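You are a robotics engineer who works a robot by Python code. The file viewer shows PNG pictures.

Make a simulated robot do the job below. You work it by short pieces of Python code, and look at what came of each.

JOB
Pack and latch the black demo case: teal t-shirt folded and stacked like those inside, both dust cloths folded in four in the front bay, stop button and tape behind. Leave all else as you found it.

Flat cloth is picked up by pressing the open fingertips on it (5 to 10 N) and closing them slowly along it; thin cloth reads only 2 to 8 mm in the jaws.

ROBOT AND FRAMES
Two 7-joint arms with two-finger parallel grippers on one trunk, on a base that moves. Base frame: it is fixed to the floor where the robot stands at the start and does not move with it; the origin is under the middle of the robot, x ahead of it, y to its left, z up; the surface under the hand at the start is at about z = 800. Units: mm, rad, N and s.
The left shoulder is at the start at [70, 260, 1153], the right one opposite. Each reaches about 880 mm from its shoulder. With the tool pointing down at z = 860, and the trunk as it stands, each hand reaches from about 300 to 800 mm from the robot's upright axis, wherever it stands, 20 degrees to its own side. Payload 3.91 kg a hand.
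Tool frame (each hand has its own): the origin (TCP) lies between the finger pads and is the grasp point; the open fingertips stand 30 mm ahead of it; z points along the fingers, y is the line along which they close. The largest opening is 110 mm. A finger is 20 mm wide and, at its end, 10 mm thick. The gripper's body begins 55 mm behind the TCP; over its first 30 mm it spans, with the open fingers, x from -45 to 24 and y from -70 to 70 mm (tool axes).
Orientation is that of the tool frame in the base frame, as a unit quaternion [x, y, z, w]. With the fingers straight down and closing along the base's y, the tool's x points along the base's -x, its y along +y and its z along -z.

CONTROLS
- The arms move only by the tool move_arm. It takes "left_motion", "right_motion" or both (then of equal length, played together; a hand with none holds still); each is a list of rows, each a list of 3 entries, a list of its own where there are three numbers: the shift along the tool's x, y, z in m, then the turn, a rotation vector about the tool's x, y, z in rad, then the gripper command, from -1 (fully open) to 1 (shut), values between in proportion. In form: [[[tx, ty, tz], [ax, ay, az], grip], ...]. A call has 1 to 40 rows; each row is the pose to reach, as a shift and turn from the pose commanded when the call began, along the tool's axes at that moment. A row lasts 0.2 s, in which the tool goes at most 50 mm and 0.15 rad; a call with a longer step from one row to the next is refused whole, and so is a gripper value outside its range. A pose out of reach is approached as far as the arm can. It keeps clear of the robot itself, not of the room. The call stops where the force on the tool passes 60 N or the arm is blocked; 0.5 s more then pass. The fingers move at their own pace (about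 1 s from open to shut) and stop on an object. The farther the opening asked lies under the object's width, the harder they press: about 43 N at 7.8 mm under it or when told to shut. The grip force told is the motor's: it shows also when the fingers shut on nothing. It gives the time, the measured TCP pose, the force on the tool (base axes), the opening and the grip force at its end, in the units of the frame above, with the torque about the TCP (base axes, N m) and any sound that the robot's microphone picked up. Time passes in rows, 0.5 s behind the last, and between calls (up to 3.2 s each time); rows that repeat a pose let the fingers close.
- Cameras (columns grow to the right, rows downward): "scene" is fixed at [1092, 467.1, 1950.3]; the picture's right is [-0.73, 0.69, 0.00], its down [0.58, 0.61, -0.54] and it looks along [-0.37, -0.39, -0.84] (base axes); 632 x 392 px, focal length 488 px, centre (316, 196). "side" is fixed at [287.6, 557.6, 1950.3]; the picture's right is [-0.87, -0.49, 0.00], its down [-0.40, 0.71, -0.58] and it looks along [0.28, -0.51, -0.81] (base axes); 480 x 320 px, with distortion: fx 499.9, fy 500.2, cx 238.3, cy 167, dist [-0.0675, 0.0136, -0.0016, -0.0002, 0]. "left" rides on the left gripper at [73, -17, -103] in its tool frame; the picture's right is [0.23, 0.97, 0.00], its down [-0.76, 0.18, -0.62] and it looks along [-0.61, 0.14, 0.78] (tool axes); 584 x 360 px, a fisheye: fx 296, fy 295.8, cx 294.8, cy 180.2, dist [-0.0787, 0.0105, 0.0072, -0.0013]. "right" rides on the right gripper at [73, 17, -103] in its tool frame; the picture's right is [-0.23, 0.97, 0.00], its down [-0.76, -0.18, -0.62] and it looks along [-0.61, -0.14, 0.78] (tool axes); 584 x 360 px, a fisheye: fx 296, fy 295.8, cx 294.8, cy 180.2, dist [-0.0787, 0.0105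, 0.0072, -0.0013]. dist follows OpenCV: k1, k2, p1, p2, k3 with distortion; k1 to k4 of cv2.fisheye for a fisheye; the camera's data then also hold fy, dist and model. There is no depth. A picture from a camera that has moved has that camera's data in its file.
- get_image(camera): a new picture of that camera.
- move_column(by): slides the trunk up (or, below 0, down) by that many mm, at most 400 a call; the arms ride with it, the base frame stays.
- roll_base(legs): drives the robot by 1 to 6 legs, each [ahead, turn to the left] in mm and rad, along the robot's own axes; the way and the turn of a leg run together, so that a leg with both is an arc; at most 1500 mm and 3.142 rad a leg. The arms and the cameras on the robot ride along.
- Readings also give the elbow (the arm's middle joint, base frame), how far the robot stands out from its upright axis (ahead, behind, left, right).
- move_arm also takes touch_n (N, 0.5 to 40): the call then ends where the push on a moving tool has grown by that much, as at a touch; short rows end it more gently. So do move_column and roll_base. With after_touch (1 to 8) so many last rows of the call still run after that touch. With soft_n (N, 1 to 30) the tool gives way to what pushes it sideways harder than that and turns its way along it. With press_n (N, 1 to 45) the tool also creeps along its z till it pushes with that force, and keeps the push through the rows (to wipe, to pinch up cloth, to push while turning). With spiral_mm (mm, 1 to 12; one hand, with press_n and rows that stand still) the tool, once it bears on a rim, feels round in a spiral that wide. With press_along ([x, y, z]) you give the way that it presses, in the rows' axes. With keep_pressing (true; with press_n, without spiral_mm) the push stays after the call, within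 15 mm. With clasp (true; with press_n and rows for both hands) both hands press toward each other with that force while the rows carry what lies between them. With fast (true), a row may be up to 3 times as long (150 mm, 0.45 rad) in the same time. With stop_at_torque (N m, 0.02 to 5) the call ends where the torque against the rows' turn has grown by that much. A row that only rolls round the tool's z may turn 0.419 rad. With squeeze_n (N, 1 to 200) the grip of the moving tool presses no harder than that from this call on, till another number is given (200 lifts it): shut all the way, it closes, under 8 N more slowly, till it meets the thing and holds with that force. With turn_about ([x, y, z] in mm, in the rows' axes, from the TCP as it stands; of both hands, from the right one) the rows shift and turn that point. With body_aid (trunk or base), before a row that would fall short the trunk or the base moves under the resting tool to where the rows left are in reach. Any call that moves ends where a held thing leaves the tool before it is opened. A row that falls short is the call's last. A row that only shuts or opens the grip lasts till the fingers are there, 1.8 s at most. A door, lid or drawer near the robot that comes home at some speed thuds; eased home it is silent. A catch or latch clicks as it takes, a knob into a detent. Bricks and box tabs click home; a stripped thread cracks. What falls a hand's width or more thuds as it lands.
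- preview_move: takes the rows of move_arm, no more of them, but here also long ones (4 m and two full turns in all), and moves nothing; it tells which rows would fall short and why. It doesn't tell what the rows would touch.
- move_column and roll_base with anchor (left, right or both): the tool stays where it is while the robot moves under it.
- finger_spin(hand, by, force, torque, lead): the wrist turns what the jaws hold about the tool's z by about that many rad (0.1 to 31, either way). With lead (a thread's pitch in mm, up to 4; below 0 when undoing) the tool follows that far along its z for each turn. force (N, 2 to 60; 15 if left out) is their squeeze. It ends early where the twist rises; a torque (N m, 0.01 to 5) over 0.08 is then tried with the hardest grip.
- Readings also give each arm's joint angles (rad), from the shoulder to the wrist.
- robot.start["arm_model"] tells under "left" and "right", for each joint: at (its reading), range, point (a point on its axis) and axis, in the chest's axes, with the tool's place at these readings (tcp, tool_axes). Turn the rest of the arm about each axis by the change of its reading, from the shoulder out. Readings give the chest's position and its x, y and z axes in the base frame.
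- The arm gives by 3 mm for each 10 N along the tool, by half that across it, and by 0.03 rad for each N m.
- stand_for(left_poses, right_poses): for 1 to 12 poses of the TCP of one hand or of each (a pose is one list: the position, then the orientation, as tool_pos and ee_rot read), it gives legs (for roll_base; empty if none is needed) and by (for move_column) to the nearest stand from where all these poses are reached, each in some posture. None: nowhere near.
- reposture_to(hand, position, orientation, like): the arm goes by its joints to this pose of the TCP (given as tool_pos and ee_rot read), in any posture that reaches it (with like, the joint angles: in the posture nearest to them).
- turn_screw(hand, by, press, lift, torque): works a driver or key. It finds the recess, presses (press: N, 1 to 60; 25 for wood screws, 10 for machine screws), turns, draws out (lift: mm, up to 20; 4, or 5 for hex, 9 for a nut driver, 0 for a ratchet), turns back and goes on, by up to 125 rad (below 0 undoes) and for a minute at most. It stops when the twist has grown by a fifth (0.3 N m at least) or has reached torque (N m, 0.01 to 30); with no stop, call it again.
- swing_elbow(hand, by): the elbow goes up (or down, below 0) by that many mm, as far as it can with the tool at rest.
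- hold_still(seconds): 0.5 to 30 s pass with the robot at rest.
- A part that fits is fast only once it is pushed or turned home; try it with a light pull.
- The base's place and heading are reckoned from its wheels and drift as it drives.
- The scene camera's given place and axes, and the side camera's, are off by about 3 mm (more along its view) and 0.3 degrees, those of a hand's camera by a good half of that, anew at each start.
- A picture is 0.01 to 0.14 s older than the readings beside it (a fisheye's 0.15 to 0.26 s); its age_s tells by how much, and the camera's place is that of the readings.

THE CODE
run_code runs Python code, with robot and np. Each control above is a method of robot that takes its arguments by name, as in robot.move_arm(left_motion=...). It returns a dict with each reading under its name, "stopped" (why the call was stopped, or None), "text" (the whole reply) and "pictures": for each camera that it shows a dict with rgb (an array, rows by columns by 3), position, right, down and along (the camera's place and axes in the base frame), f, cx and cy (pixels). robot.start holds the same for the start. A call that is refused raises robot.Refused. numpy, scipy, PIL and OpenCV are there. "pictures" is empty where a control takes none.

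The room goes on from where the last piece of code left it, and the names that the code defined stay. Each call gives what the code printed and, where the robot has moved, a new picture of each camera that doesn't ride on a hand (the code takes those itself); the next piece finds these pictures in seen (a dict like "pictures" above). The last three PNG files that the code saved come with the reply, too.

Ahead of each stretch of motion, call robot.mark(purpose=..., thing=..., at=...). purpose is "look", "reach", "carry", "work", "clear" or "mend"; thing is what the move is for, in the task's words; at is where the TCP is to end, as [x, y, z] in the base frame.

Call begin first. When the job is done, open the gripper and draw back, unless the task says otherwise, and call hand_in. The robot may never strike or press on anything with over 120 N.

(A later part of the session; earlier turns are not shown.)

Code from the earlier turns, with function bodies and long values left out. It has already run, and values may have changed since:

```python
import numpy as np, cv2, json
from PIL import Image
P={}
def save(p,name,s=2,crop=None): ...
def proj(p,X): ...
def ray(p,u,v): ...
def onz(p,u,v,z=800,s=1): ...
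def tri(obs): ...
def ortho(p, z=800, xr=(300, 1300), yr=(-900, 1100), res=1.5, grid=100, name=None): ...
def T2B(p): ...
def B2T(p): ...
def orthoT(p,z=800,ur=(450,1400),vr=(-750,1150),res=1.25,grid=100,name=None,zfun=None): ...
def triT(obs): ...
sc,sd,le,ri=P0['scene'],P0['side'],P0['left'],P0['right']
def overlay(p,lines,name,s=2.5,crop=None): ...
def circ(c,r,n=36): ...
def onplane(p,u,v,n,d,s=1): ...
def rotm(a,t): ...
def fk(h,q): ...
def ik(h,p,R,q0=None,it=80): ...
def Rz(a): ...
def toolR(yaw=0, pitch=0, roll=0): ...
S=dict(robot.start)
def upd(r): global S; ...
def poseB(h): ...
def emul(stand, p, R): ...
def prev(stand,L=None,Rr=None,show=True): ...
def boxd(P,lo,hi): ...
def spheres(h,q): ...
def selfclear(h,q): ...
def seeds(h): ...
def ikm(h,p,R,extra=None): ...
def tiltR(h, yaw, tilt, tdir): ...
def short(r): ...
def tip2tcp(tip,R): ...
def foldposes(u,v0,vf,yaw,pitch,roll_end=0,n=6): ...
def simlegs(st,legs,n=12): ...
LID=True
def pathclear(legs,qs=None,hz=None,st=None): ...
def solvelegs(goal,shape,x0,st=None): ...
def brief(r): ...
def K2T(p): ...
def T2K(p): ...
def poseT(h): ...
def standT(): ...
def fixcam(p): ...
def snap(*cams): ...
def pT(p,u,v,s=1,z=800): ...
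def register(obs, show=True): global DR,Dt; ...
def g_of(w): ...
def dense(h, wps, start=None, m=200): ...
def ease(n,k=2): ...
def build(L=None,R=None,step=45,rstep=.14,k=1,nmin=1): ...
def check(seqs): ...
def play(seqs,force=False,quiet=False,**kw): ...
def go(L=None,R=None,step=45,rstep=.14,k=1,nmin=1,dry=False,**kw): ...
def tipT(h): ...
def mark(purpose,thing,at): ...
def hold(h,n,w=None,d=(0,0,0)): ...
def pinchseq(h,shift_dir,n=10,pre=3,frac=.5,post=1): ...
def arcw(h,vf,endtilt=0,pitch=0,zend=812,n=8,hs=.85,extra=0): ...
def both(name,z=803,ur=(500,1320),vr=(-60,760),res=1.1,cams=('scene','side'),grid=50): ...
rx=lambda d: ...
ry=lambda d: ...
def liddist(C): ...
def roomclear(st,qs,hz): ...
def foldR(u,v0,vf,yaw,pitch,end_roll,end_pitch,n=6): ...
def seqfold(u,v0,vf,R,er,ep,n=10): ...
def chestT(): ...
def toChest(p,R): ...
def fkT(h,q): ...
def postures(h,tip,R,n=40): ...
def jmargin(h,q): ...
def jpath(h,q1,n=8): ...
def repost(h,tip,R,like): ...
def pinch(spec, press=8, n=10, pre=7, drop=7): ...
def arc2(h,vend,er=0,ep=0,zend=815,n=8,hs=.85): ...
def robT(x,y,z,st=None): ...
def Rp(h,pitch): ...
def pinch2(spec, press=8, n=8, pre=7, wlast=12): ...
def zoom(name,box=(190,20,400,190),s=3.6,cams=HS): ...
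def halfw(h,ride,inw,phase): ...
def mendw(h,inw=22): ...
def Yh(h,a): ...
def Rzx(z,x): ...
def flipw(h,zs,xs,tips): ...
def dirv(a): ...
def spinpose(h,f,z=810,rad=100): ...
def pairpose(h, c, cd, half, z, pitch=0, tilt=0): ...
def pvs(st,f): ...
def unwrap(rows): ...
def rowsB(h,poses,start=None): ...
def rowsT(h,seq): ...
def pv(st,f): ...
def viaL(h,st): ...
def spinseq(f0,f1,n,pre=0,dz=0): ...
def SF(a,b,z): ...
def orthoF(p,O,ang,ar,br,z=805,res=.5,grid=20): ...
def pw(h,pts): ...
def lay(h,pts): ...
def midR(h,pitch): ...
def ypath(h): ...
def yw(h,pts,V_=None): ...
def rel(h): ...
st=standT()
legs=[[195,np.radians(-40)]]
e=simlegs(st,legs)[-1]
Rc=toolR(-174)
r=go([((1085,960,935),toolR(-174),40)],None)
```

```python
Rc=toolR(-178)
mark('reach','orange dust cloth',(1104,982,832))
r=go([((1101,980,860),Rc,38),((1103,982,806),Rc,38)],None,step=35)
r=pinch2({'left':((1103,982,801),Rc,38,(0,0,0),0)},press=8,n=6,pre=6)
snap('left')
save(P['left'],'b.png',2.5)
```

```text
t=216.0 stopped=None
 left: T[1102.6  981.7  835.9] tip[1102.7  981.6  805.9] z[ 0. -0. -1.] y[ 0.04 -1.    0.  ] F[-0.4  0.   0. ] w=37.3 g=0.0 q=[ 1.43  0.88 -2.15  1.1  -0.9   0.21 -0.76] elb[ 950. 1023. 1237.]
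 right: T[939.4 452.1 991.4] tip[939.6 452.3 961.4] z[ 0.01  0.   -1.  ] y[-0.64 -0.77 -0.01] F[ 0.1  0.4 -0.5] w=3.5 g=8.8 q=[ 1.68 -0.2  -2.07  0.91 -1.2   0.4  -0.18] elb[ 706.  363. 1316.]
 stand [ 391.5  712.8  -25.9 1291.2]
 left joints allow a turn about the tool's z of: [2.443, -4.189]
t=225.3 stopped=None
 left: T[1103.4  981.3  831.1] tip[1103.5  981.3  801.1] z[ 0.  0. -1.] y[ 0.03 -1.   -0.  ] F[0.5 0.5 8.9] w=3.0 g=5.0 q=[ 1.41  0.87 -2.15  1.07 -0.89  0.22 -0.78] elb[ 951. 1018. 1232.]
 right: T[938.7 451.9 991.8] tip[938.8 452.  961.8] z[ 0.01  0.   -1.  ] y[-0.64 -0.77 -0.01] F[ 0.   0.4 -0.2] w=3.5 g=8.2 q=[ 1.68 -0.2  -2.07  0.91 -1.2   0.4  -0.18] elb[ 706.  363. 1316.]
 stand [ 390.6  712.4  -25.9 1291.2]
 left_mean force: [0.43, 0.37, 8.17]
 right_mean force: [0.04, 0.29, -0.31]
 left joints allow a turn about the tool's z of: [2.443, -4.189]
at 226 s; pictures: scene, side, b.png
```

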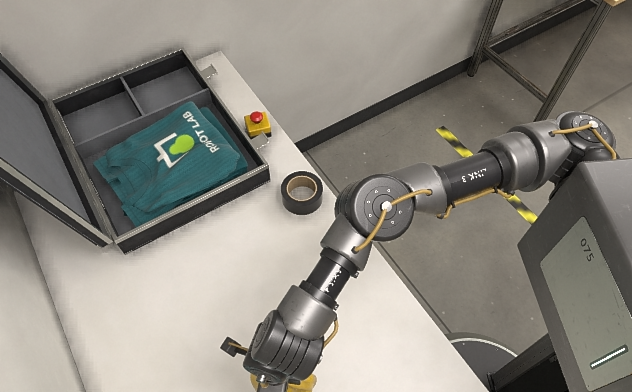

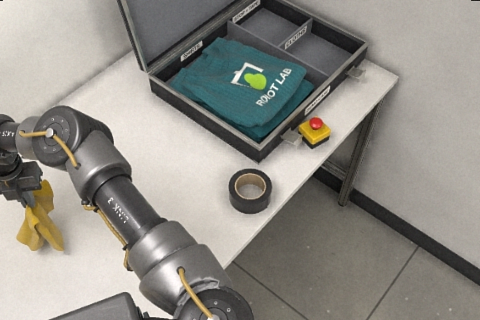

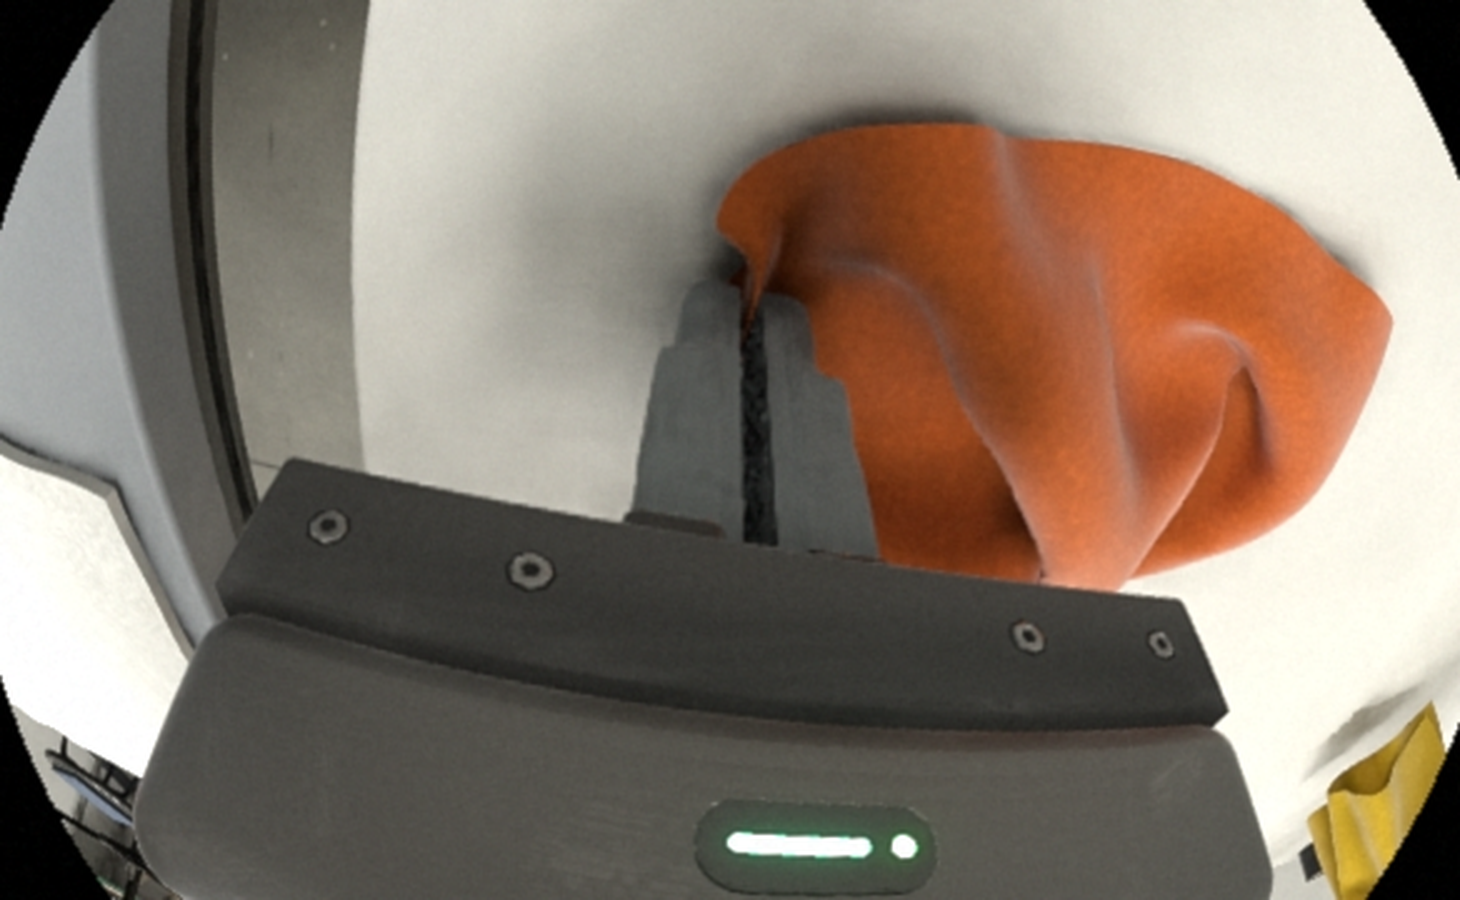

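```python
hd=standT()[2]
Rcar=Rz(np.radians(hd))@ry(35)@toolR(-180)
pc=robT(610,340,1235)
Lw=[((1100,965,900),None,0),((1085,900,1080),Rz(np.radians(-12))@ry(15)@toolR(-180),0),(pc,Rcar,0)]
s=go(Lw,None,step=40,dry=True)
mark('carry','orange dust cloth',pc)
r=go(Lw,None,step=40,k=2)
snap('scene','side','left','right')
Image.fromarray(np.vstack([np.hstack([P['left']['rgb'],P['right']['rgb']]).astype(np.uint8)])).resize((1752,540),Image.LANCZOS).save('a.png')
```

```text
14 every row is in reach
t=229.2 stopped=None
 left: T[1071.8  760.1 1255.3] tip[1087.3  752.5 1230.7] z[ 0.52 -0.25 -0.82] y[-0.44 -0.9  -0.  ] F[-0.2  0.7 -0.4] w=2.4 g=42.8 q=[ 2.3   0.82 -1.99  1.9  -1.23 -0.03 -0.52] elb[ 908. 1026. 1465.]
 right: T[939.5 452.3 991.4] tip[939.7 452.4 961.4] z[ 0.01  0.   -1.  ] y[-0.64 -0.77 -0.01] F[-0.1  0.3 -0.3] w=3.5 g=8.2 q=[ 1.68 -0.2  -2.07  0.91 -1.21  0.4  -0.18] elb[ 706.  363. 1316.]
 stand [ 391.6  712.8  -25.9 1289.5]
 left joints allow a turn about the tool's z of: [2.443, -3.491]
at 231 s; pictures: scene, side, a.png
```

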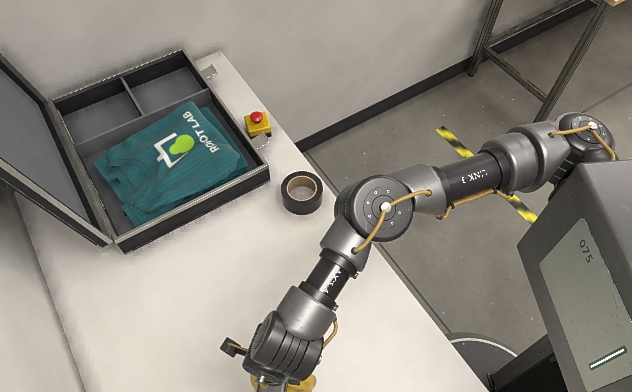

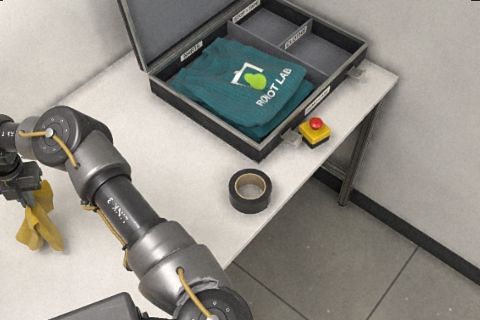

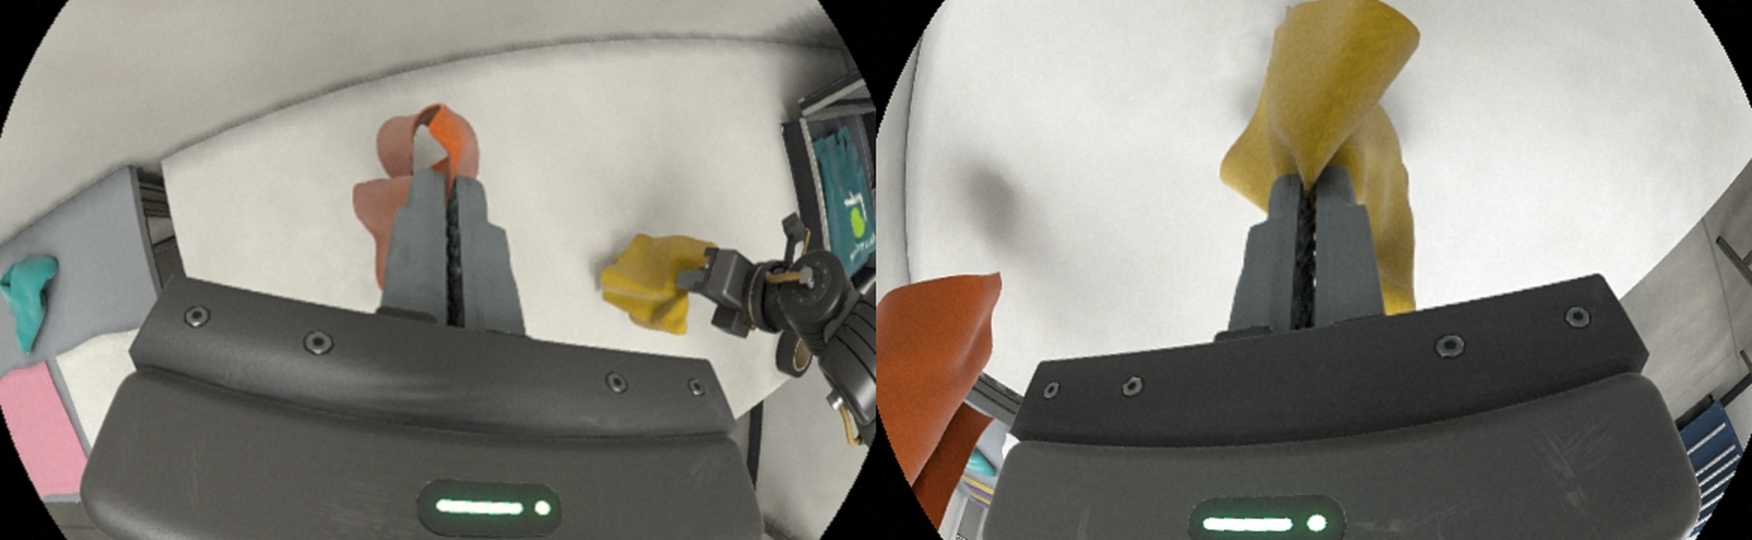

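```python
def bayR(yaw,th,roll=0): return rx(roll)@ry(th)@toolR(yaw)
print(bayR(90,20,-8)[:,2].round(2), bayR(90,20,-8)[:,0].round(2))
st0=standT()
def rel2(st,p,R):  # pose in table frame as it would be at stand st, from robot frame
    return robT(*p,st=st),Rz(np.radians(st[2]))@R
for stn in [(420,130,-20,0),(400,100,-25,0),(380,60,-30,0)]:
  for yaw in (90,270):
    mid=(110 if yaw==90 else 270)
    pc,Rcc=rel2(stn,(520,-300,1060),toolR(mid))
    seq=[(pc,Rcc),((850,-537,1030),bayR(yaw,5)),((850,-537,950),bayR(yaw,8)),((742,-537,835),bayR(yaw,20))]
    rr=prev(stn,None,[(tip2tcp(p,R),R) for p,R in seq],show=False)
    print(stn,yaw,short(rr))
```

```text
[ 0.34 -0.13 -0.93] [-0.   -0.99  0.14]
(420, 130, -20, 0) 90 every row is in reach
(420, 130, -20, 0) 270 every row is in reach
(400, 100, -25, 0) 90 every row is in reach
(400, 100, -25, 0) 270 every row is in reach
(380, 60, -30, 0) 90 every row is in reach
(380, 60, -30, 0) 270 every row is in reach
at 235 s; pictures: scene, side
```

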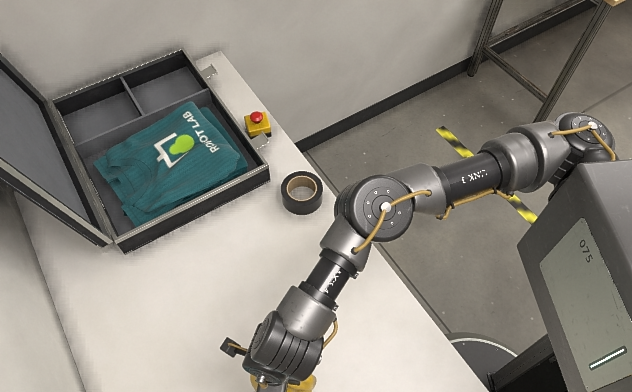

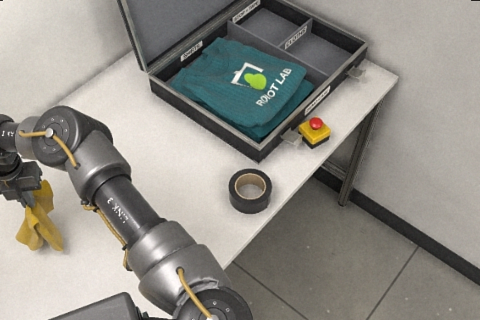

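```python
st0=standT();hd=st0[2];Q=Rz(np.radians(hd))
pR=robT(520,-280,1065);RRc=Q@toolR(265)
pL=robT(500,340,1300);RLc=Q@ry(40)@toolR(-180)
s=go([(pL,RLc,0)],[(robT(590,-80,1030),Q@toolR(195),0),(pR,RRc,0)],step=40,dry=True)
qs={}
for h,(p,R) in {'left':(pL,RLc),'right':(pR,RRc)}.items():
    q=np.array(S[h+'_joint angles'])
    for pp,Rr,w in s[h]:
        q,n=ik(h,*toChest(pp,Rr),q)
    qs[h]=q;print(h,q.round(2),n,fkT(h,q)[2][3].round())
legs=solvelegs((410,115,-22),lambda x:[[0,x[0]],[x[1],0],[220,x[2]]],np.array([-1.2,400,1.3]))
print(legs,pathclear(legs,qs))
for st in simlegs(st0,legs,4): print(np.round(st),robT(500,340,1300,st).round(),robT(520,-280,1065,st).round())
```

```text
14 every row is in reach
left [ 2.58  0.95 -1.9   2.27 -1.4   0.09 -0.26] 0.059578268471099344 [ 820. 1116. 1492.]
right [ 2.15  0.54 -2.31  1.86 -1.04  0.36 -1.82] 0.3130752935330806 [ 526.  162. 1456.]
[[0.0, -1.3053], [426.8, 0.0], [220.0, 1.3732]] (array([410., 115., -22.]), {'wallR': 137, 'wallB': 240, 'lid': 239, 'col': 7, 'legs': 50})
[392. 713. -26.] [ 990.  800. 1300.] [ 737.  234. 1065.]
[392. 713. -45.] [ 986.  604. 1300.] [ 565.  148. 1065.]
[392. 713. -63.] [ 920.  419. 1300.] [ 375.  122. 1065.]
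[392. 713. -82.] [ 798.  265. 1300.] [ 187.  159. 1065.]
[ 392.  713. -101.] [ 633.  158. 1300.] [  20.  254. 1065.]
[ 372.  608. -101.] [ 613.   54. 1300.] [   0.  149. 1065.]
[ 352.  503. -101.] [ 594.  -51. 1300.] [ -19.   44. 1065.]
[ 332.  398. -101.] [ 574. -156. 1300.] [ -39.  -61. 1065.]
[ 313.  293. -101.] [ 554. -261. 1300.] [ -59. -166. 1065.]
[312. 238. -81.] [ 726. -202. 1300.] [ 116. -319. 1065.]
[329. 186. -61.] [ 868.  -89. 1300.] [ 333. -404. 1065.]
[364. 143. -42.] [ 963.   65. 1300.] [ 566. -412. 1065.]
[410. 114. -22.] [1001.  242. 1300.] [ 788. -340. 1065.]
at 235 s; pictures: scene, side
```

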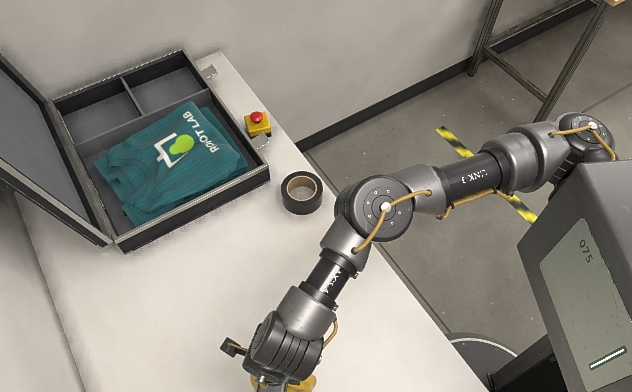

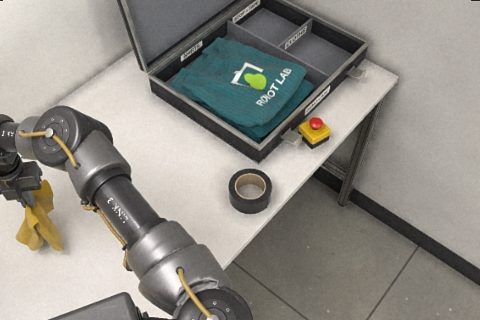

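```python
for back,last in [(-80,160),(-100,160),(-80,200)]:
    legs=solvelegs((410,115,-22),lambda x:[[back,x[0]],[x[1],0],[last,x[2]]],np.array([-1.2,400,1.3]))
    print(legs,pathclear(legs,qs))
```

```text
[[-80.0, -1.1638], [536.9, 0.0], [160.0, 1.2317]] (array([410., 115., -22.]), {'wallR': 134, 'wallB': 273, 'lid': 226, 'col': 78, 'legs': 21})
[[-100.0, -1.1459], [553.0, 0.0], [160.0, 1.2138]] (array([410., 115., -22.]), {'wallR': 134, 'wallB': 281, 'lid': 227, 'col': 93, 'legs': 17})
[[-80.0, -1.2026], [505.8, 0.0], [200.0, 1.2706]] (array([410., 115., -22.]), {'wallR': 137, 'wallB': 272, 'lid': 237, 'col': 67, 'legs': 20})
at 235 s; pictures: none, as the robot has not moved
```

```python
mark('carry','yellow dust cloth',(788,-340,1095))
r=go([(pL,RLc,0)],[(robT(590,-80,1030),Q@toolR(195),0),(pR,RRc,0)],step=40,k=2)
legs=solvelegs((410,115,-22),lambda x:[[-60,x[0]],[x[1],0],[170,x[2]]],np.array([-1.2,400,1.3]))
pcx=pathclear(legs);print(legs,pcx)
snap('scene','side','left','right')
Image.fromarray(np.vstack([np.hstack([P['left']['rgb'],P['right']['rgb']]).astype(np.uint8)])).resize((1752,540),Image.LANCZOS).save('a.png')
```

```text
t=238.9 stopped=None
 left: T[ 972.8  808.9 1322.9] tip[ 990.   800.6 1299.9] z[ 0.58 -0.28 -0.77] y[-0.44 -0.9   0.  ] F[-0.2  0.5 -0.4] w=2.4 g=43.2 q=[ 2.64  0.93 -1.98  2.27 -1.35  0.1  -0.27] elb[ 847. 1094. 1500.]
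 right: T[ 737.4  233.5 1095.3] tip[ 737.3  233.6 1065.3] z[-0.01  0.   -1.  ] y[ 0.86 -0.51 -0.01] F[-0.   0.8 -0.4] w=3.5 g=9.0 q=[ 2.08  0.58 -2.18  1.84 -1.17  0.33 -1.86] elb[ 504.  145. 1435.]
 stand [ 391.5  712.8  -25.9 1289.2]
 left joints allow a turn about the tool's z of: [2.618, -3.142]
 right joints allow a turn about the tool's z of: [4.887, -1.222]
[[-60.0, -1.1918], [513.1, 0.0], [170.0, 1.2597]] (array([410., 115., -22.]), {'wallR': 126, 'wallB': 268, 'lid': 227, 'col': 61, 'legs': 26})
at 241 s; pictures: scene, side, a.png
```

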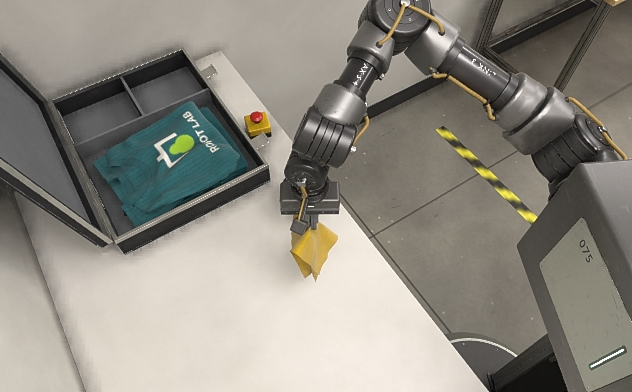

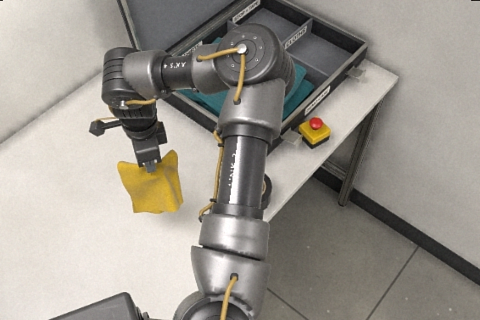

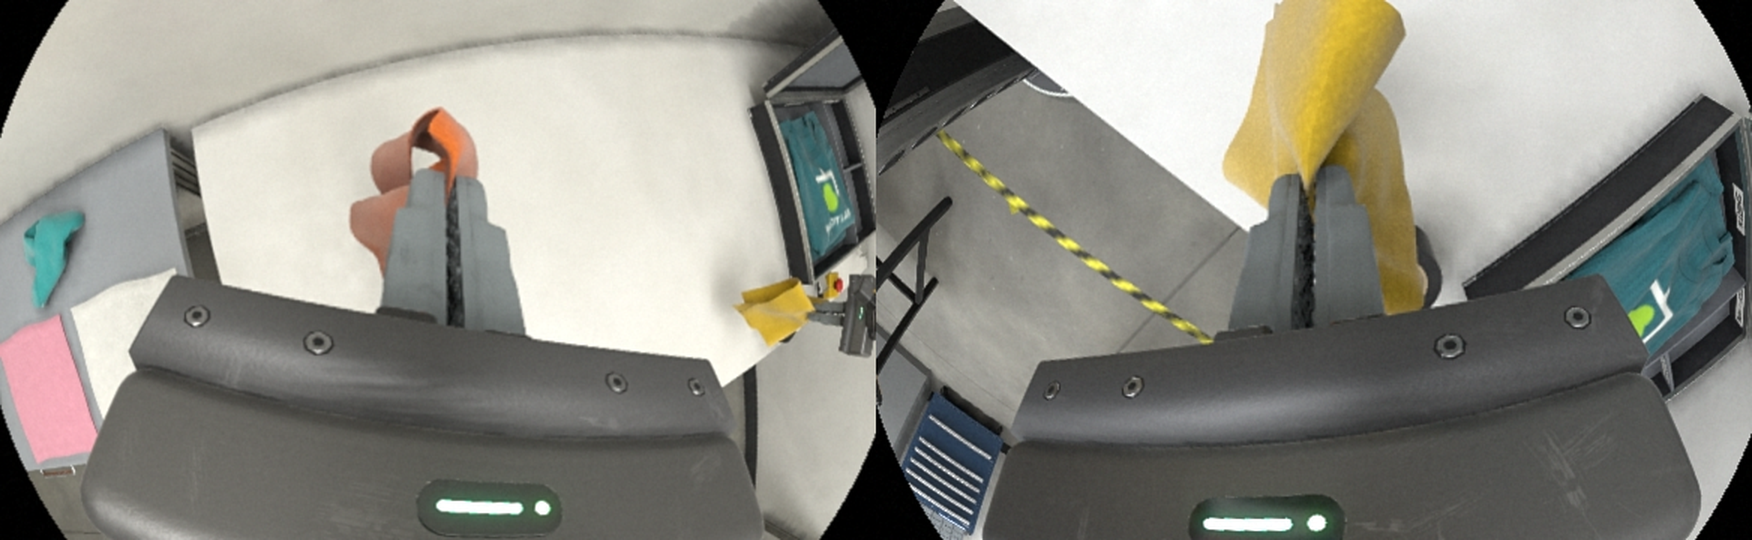

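```python
save(P['side'],'ys.png',6,crop=(95,120,205,230))
r=upd(robot.roll_base(legs=legs));brief(r)
snap('scene','side','left','right')
Image.fromarray(np.vstack([np.hstack([P['left']['rgb'],P['right']['rgb']]).astype(np.uint8)])).resize((1752,540),Image.LANCZOS).save('a.png')
save(P['scene'],'b.png',2)
```

```text
t=249.9 stopped=None
 left: T[ 989.2  261.6 1323. ] tip[1007.   254.5 1299.9] z[ 0.59 -0.24 -0.77] y[-0.37 -0.93  0.  ] F[-0.   0.2 -0.4] w=2.4 g=43.5 q=[ 2.63  0.93 -1.98  2.27 -1.35  0.1  -0.26] elb[ 811.  535. 1500.]
 right: T[ 792.3 -327.5 1094.8] tip[ 792.3 -327.5 1064.8] z[-0. -0. -1.] y[ 0.89 -0.46 -0.  ] F[-0.   0.2 -0.2] w=3.5 g=8.4 q=[ 2.08  0.58 -2.17  1.85 -1.17  0.32 -1.85] elb[ 532. -433. 1435.]
 stand [ 415.   127.1  -22.1 1289.2]
at 252 s; pictures: scene, side, ys.png, a.png, b.png
```

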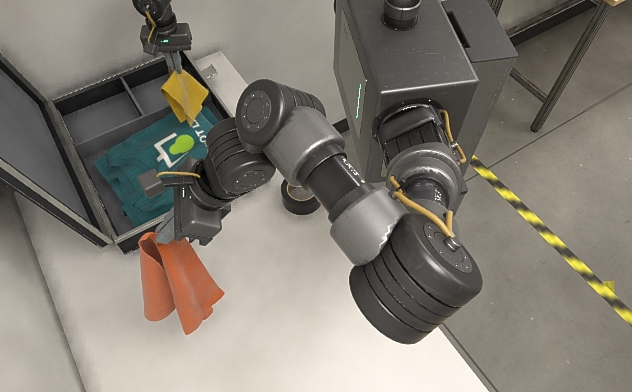

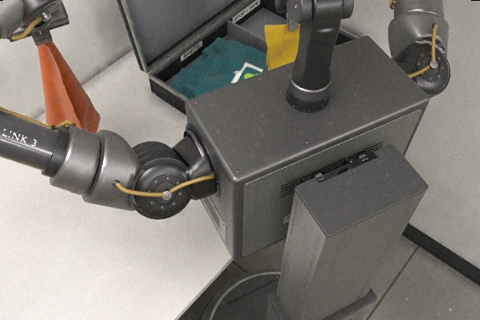

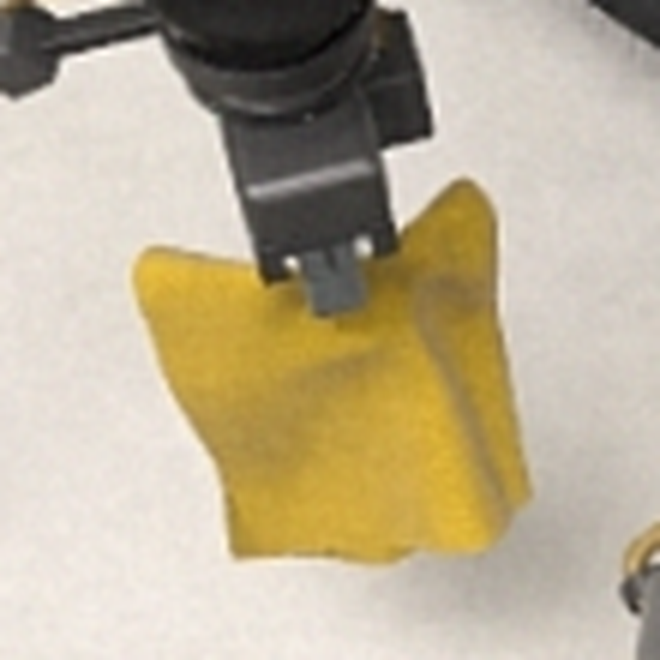

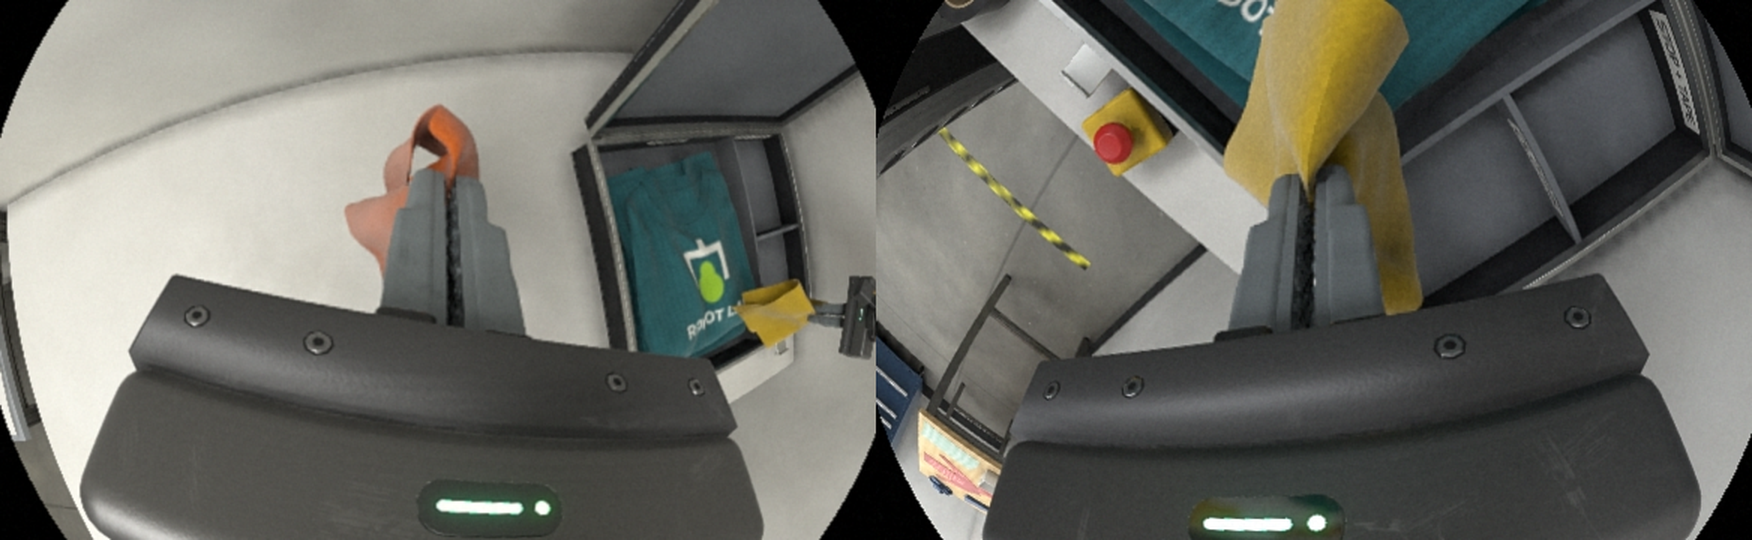

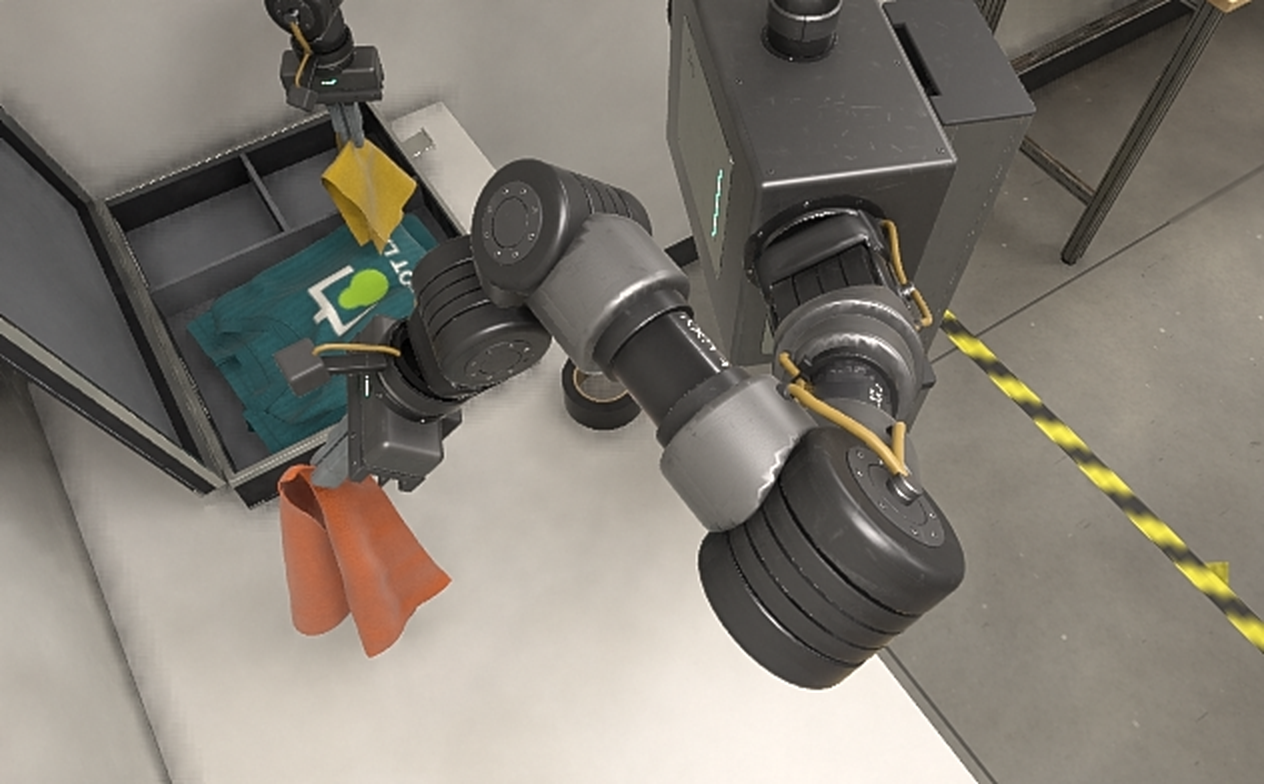

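```python
def rect(u0,u1,v0,v1,z): return T2Bs([(u0,v0,z),(u1,v0,z),(u1,v1,z),(u0,v1,z),(u0,v0,z)])
def T2Bs(L): return np.array([T2B(np.array(x,float)) for x in L])
def caselines():
    return [(rect(665,1102,-76,-640,876),(255,0,0)),(T2Bs([(680,-440,866),(1090,-440,866)]),(0,255,0)),(T2Bs([(880,-440,866),(880,-627,866)]),(0,255,0)),
     (rect(680,872,-447,-627,808),(0,128,255)),(T2Bs([(602,-257,866)]),(0,255,255)),(T2Bs([(538,-650,800),(538,1059,800),(1299,1059,800),(1299,-650,800)]),(255,0,255))]
overlay(P['right'],caselines(),'a.png',2.5)
overlay(P['left'],caselines(),'b.png',2.5)
overlay(sc,caselines(),'c.png',6,crop=(30,30,290,150))
```

```text
at 252 s; pictures: a.png, b.png, c.png
```

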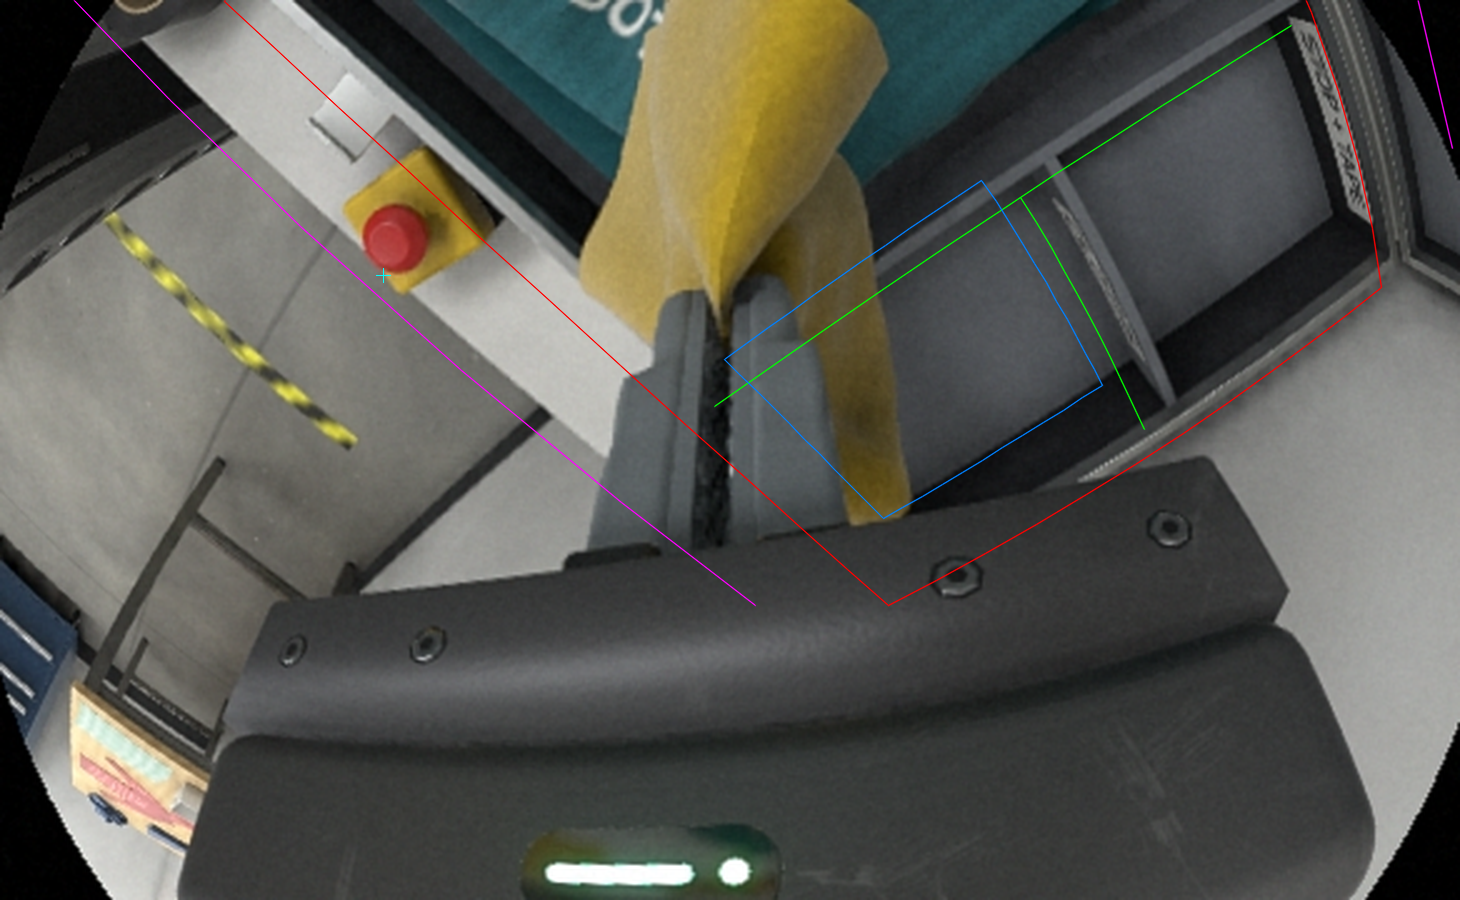

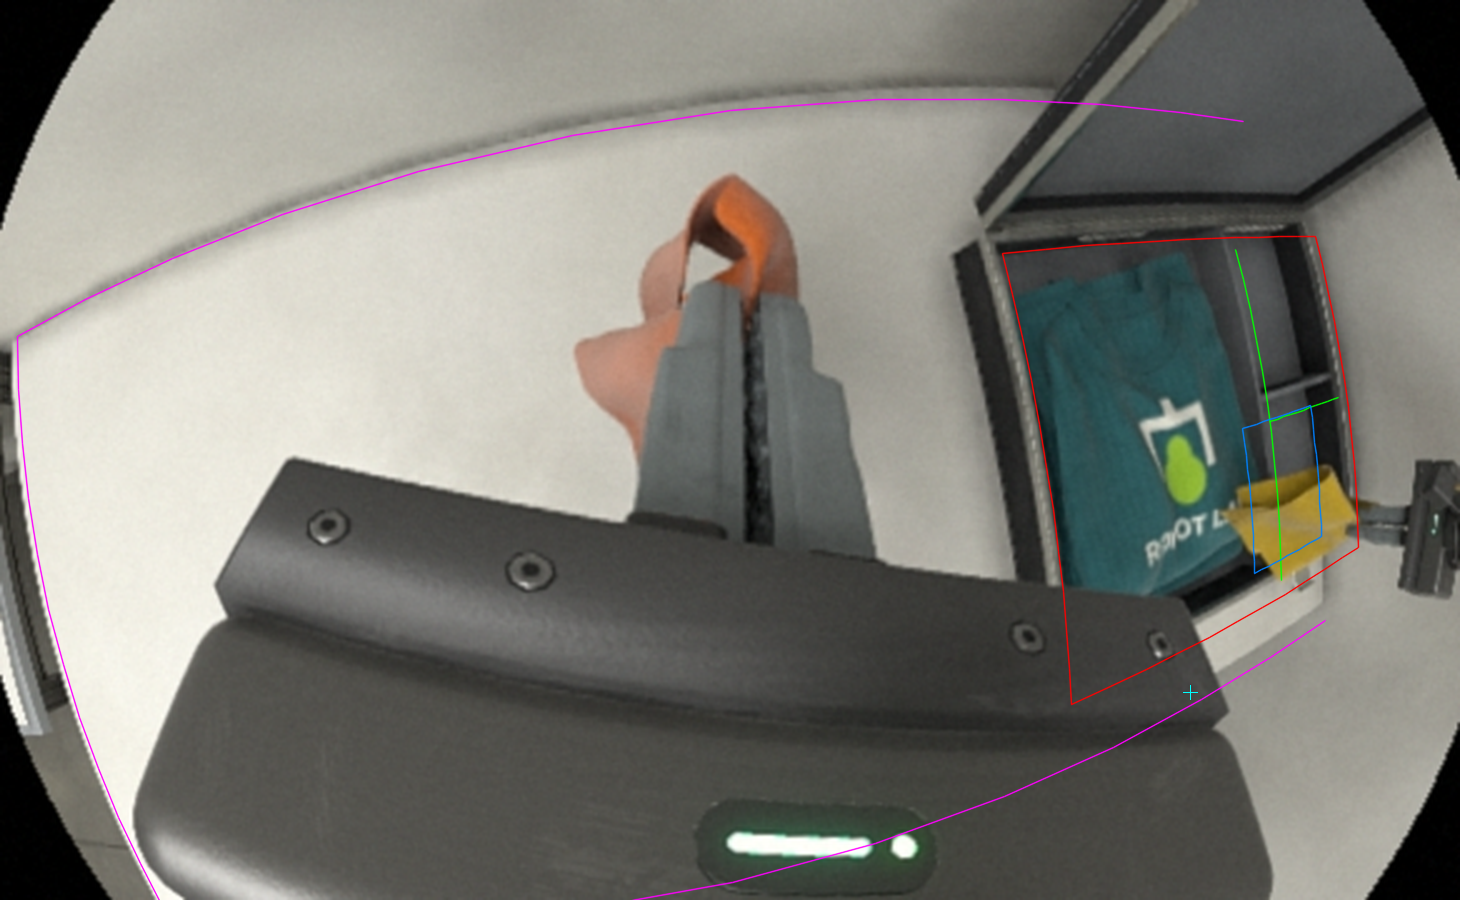

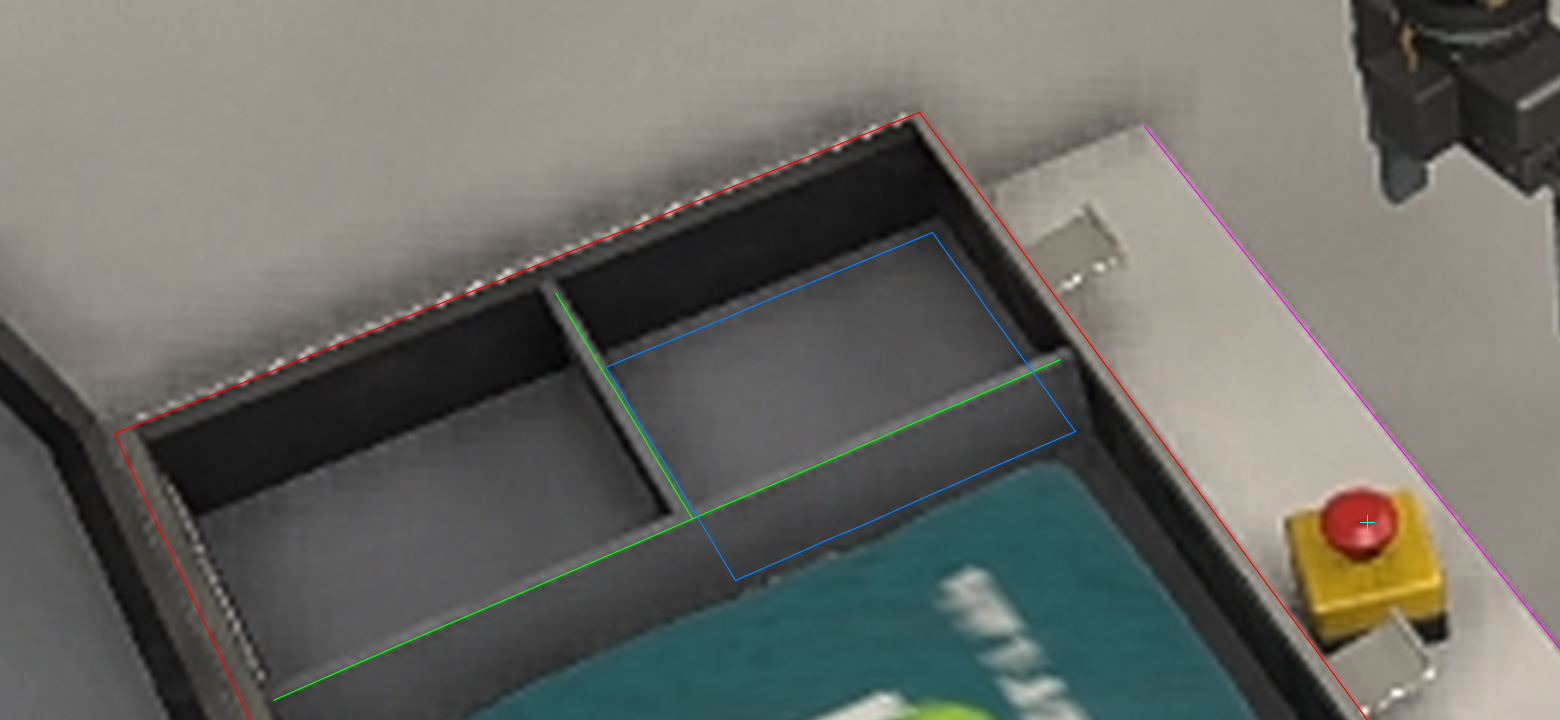

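```python
save(sd,'a.png',6,crop=(140,0,410,180))
save(sc,'b.png',5,crop=(30,30,300,270))
```

```text
at 252 s; pictures: a.png, b.png
```

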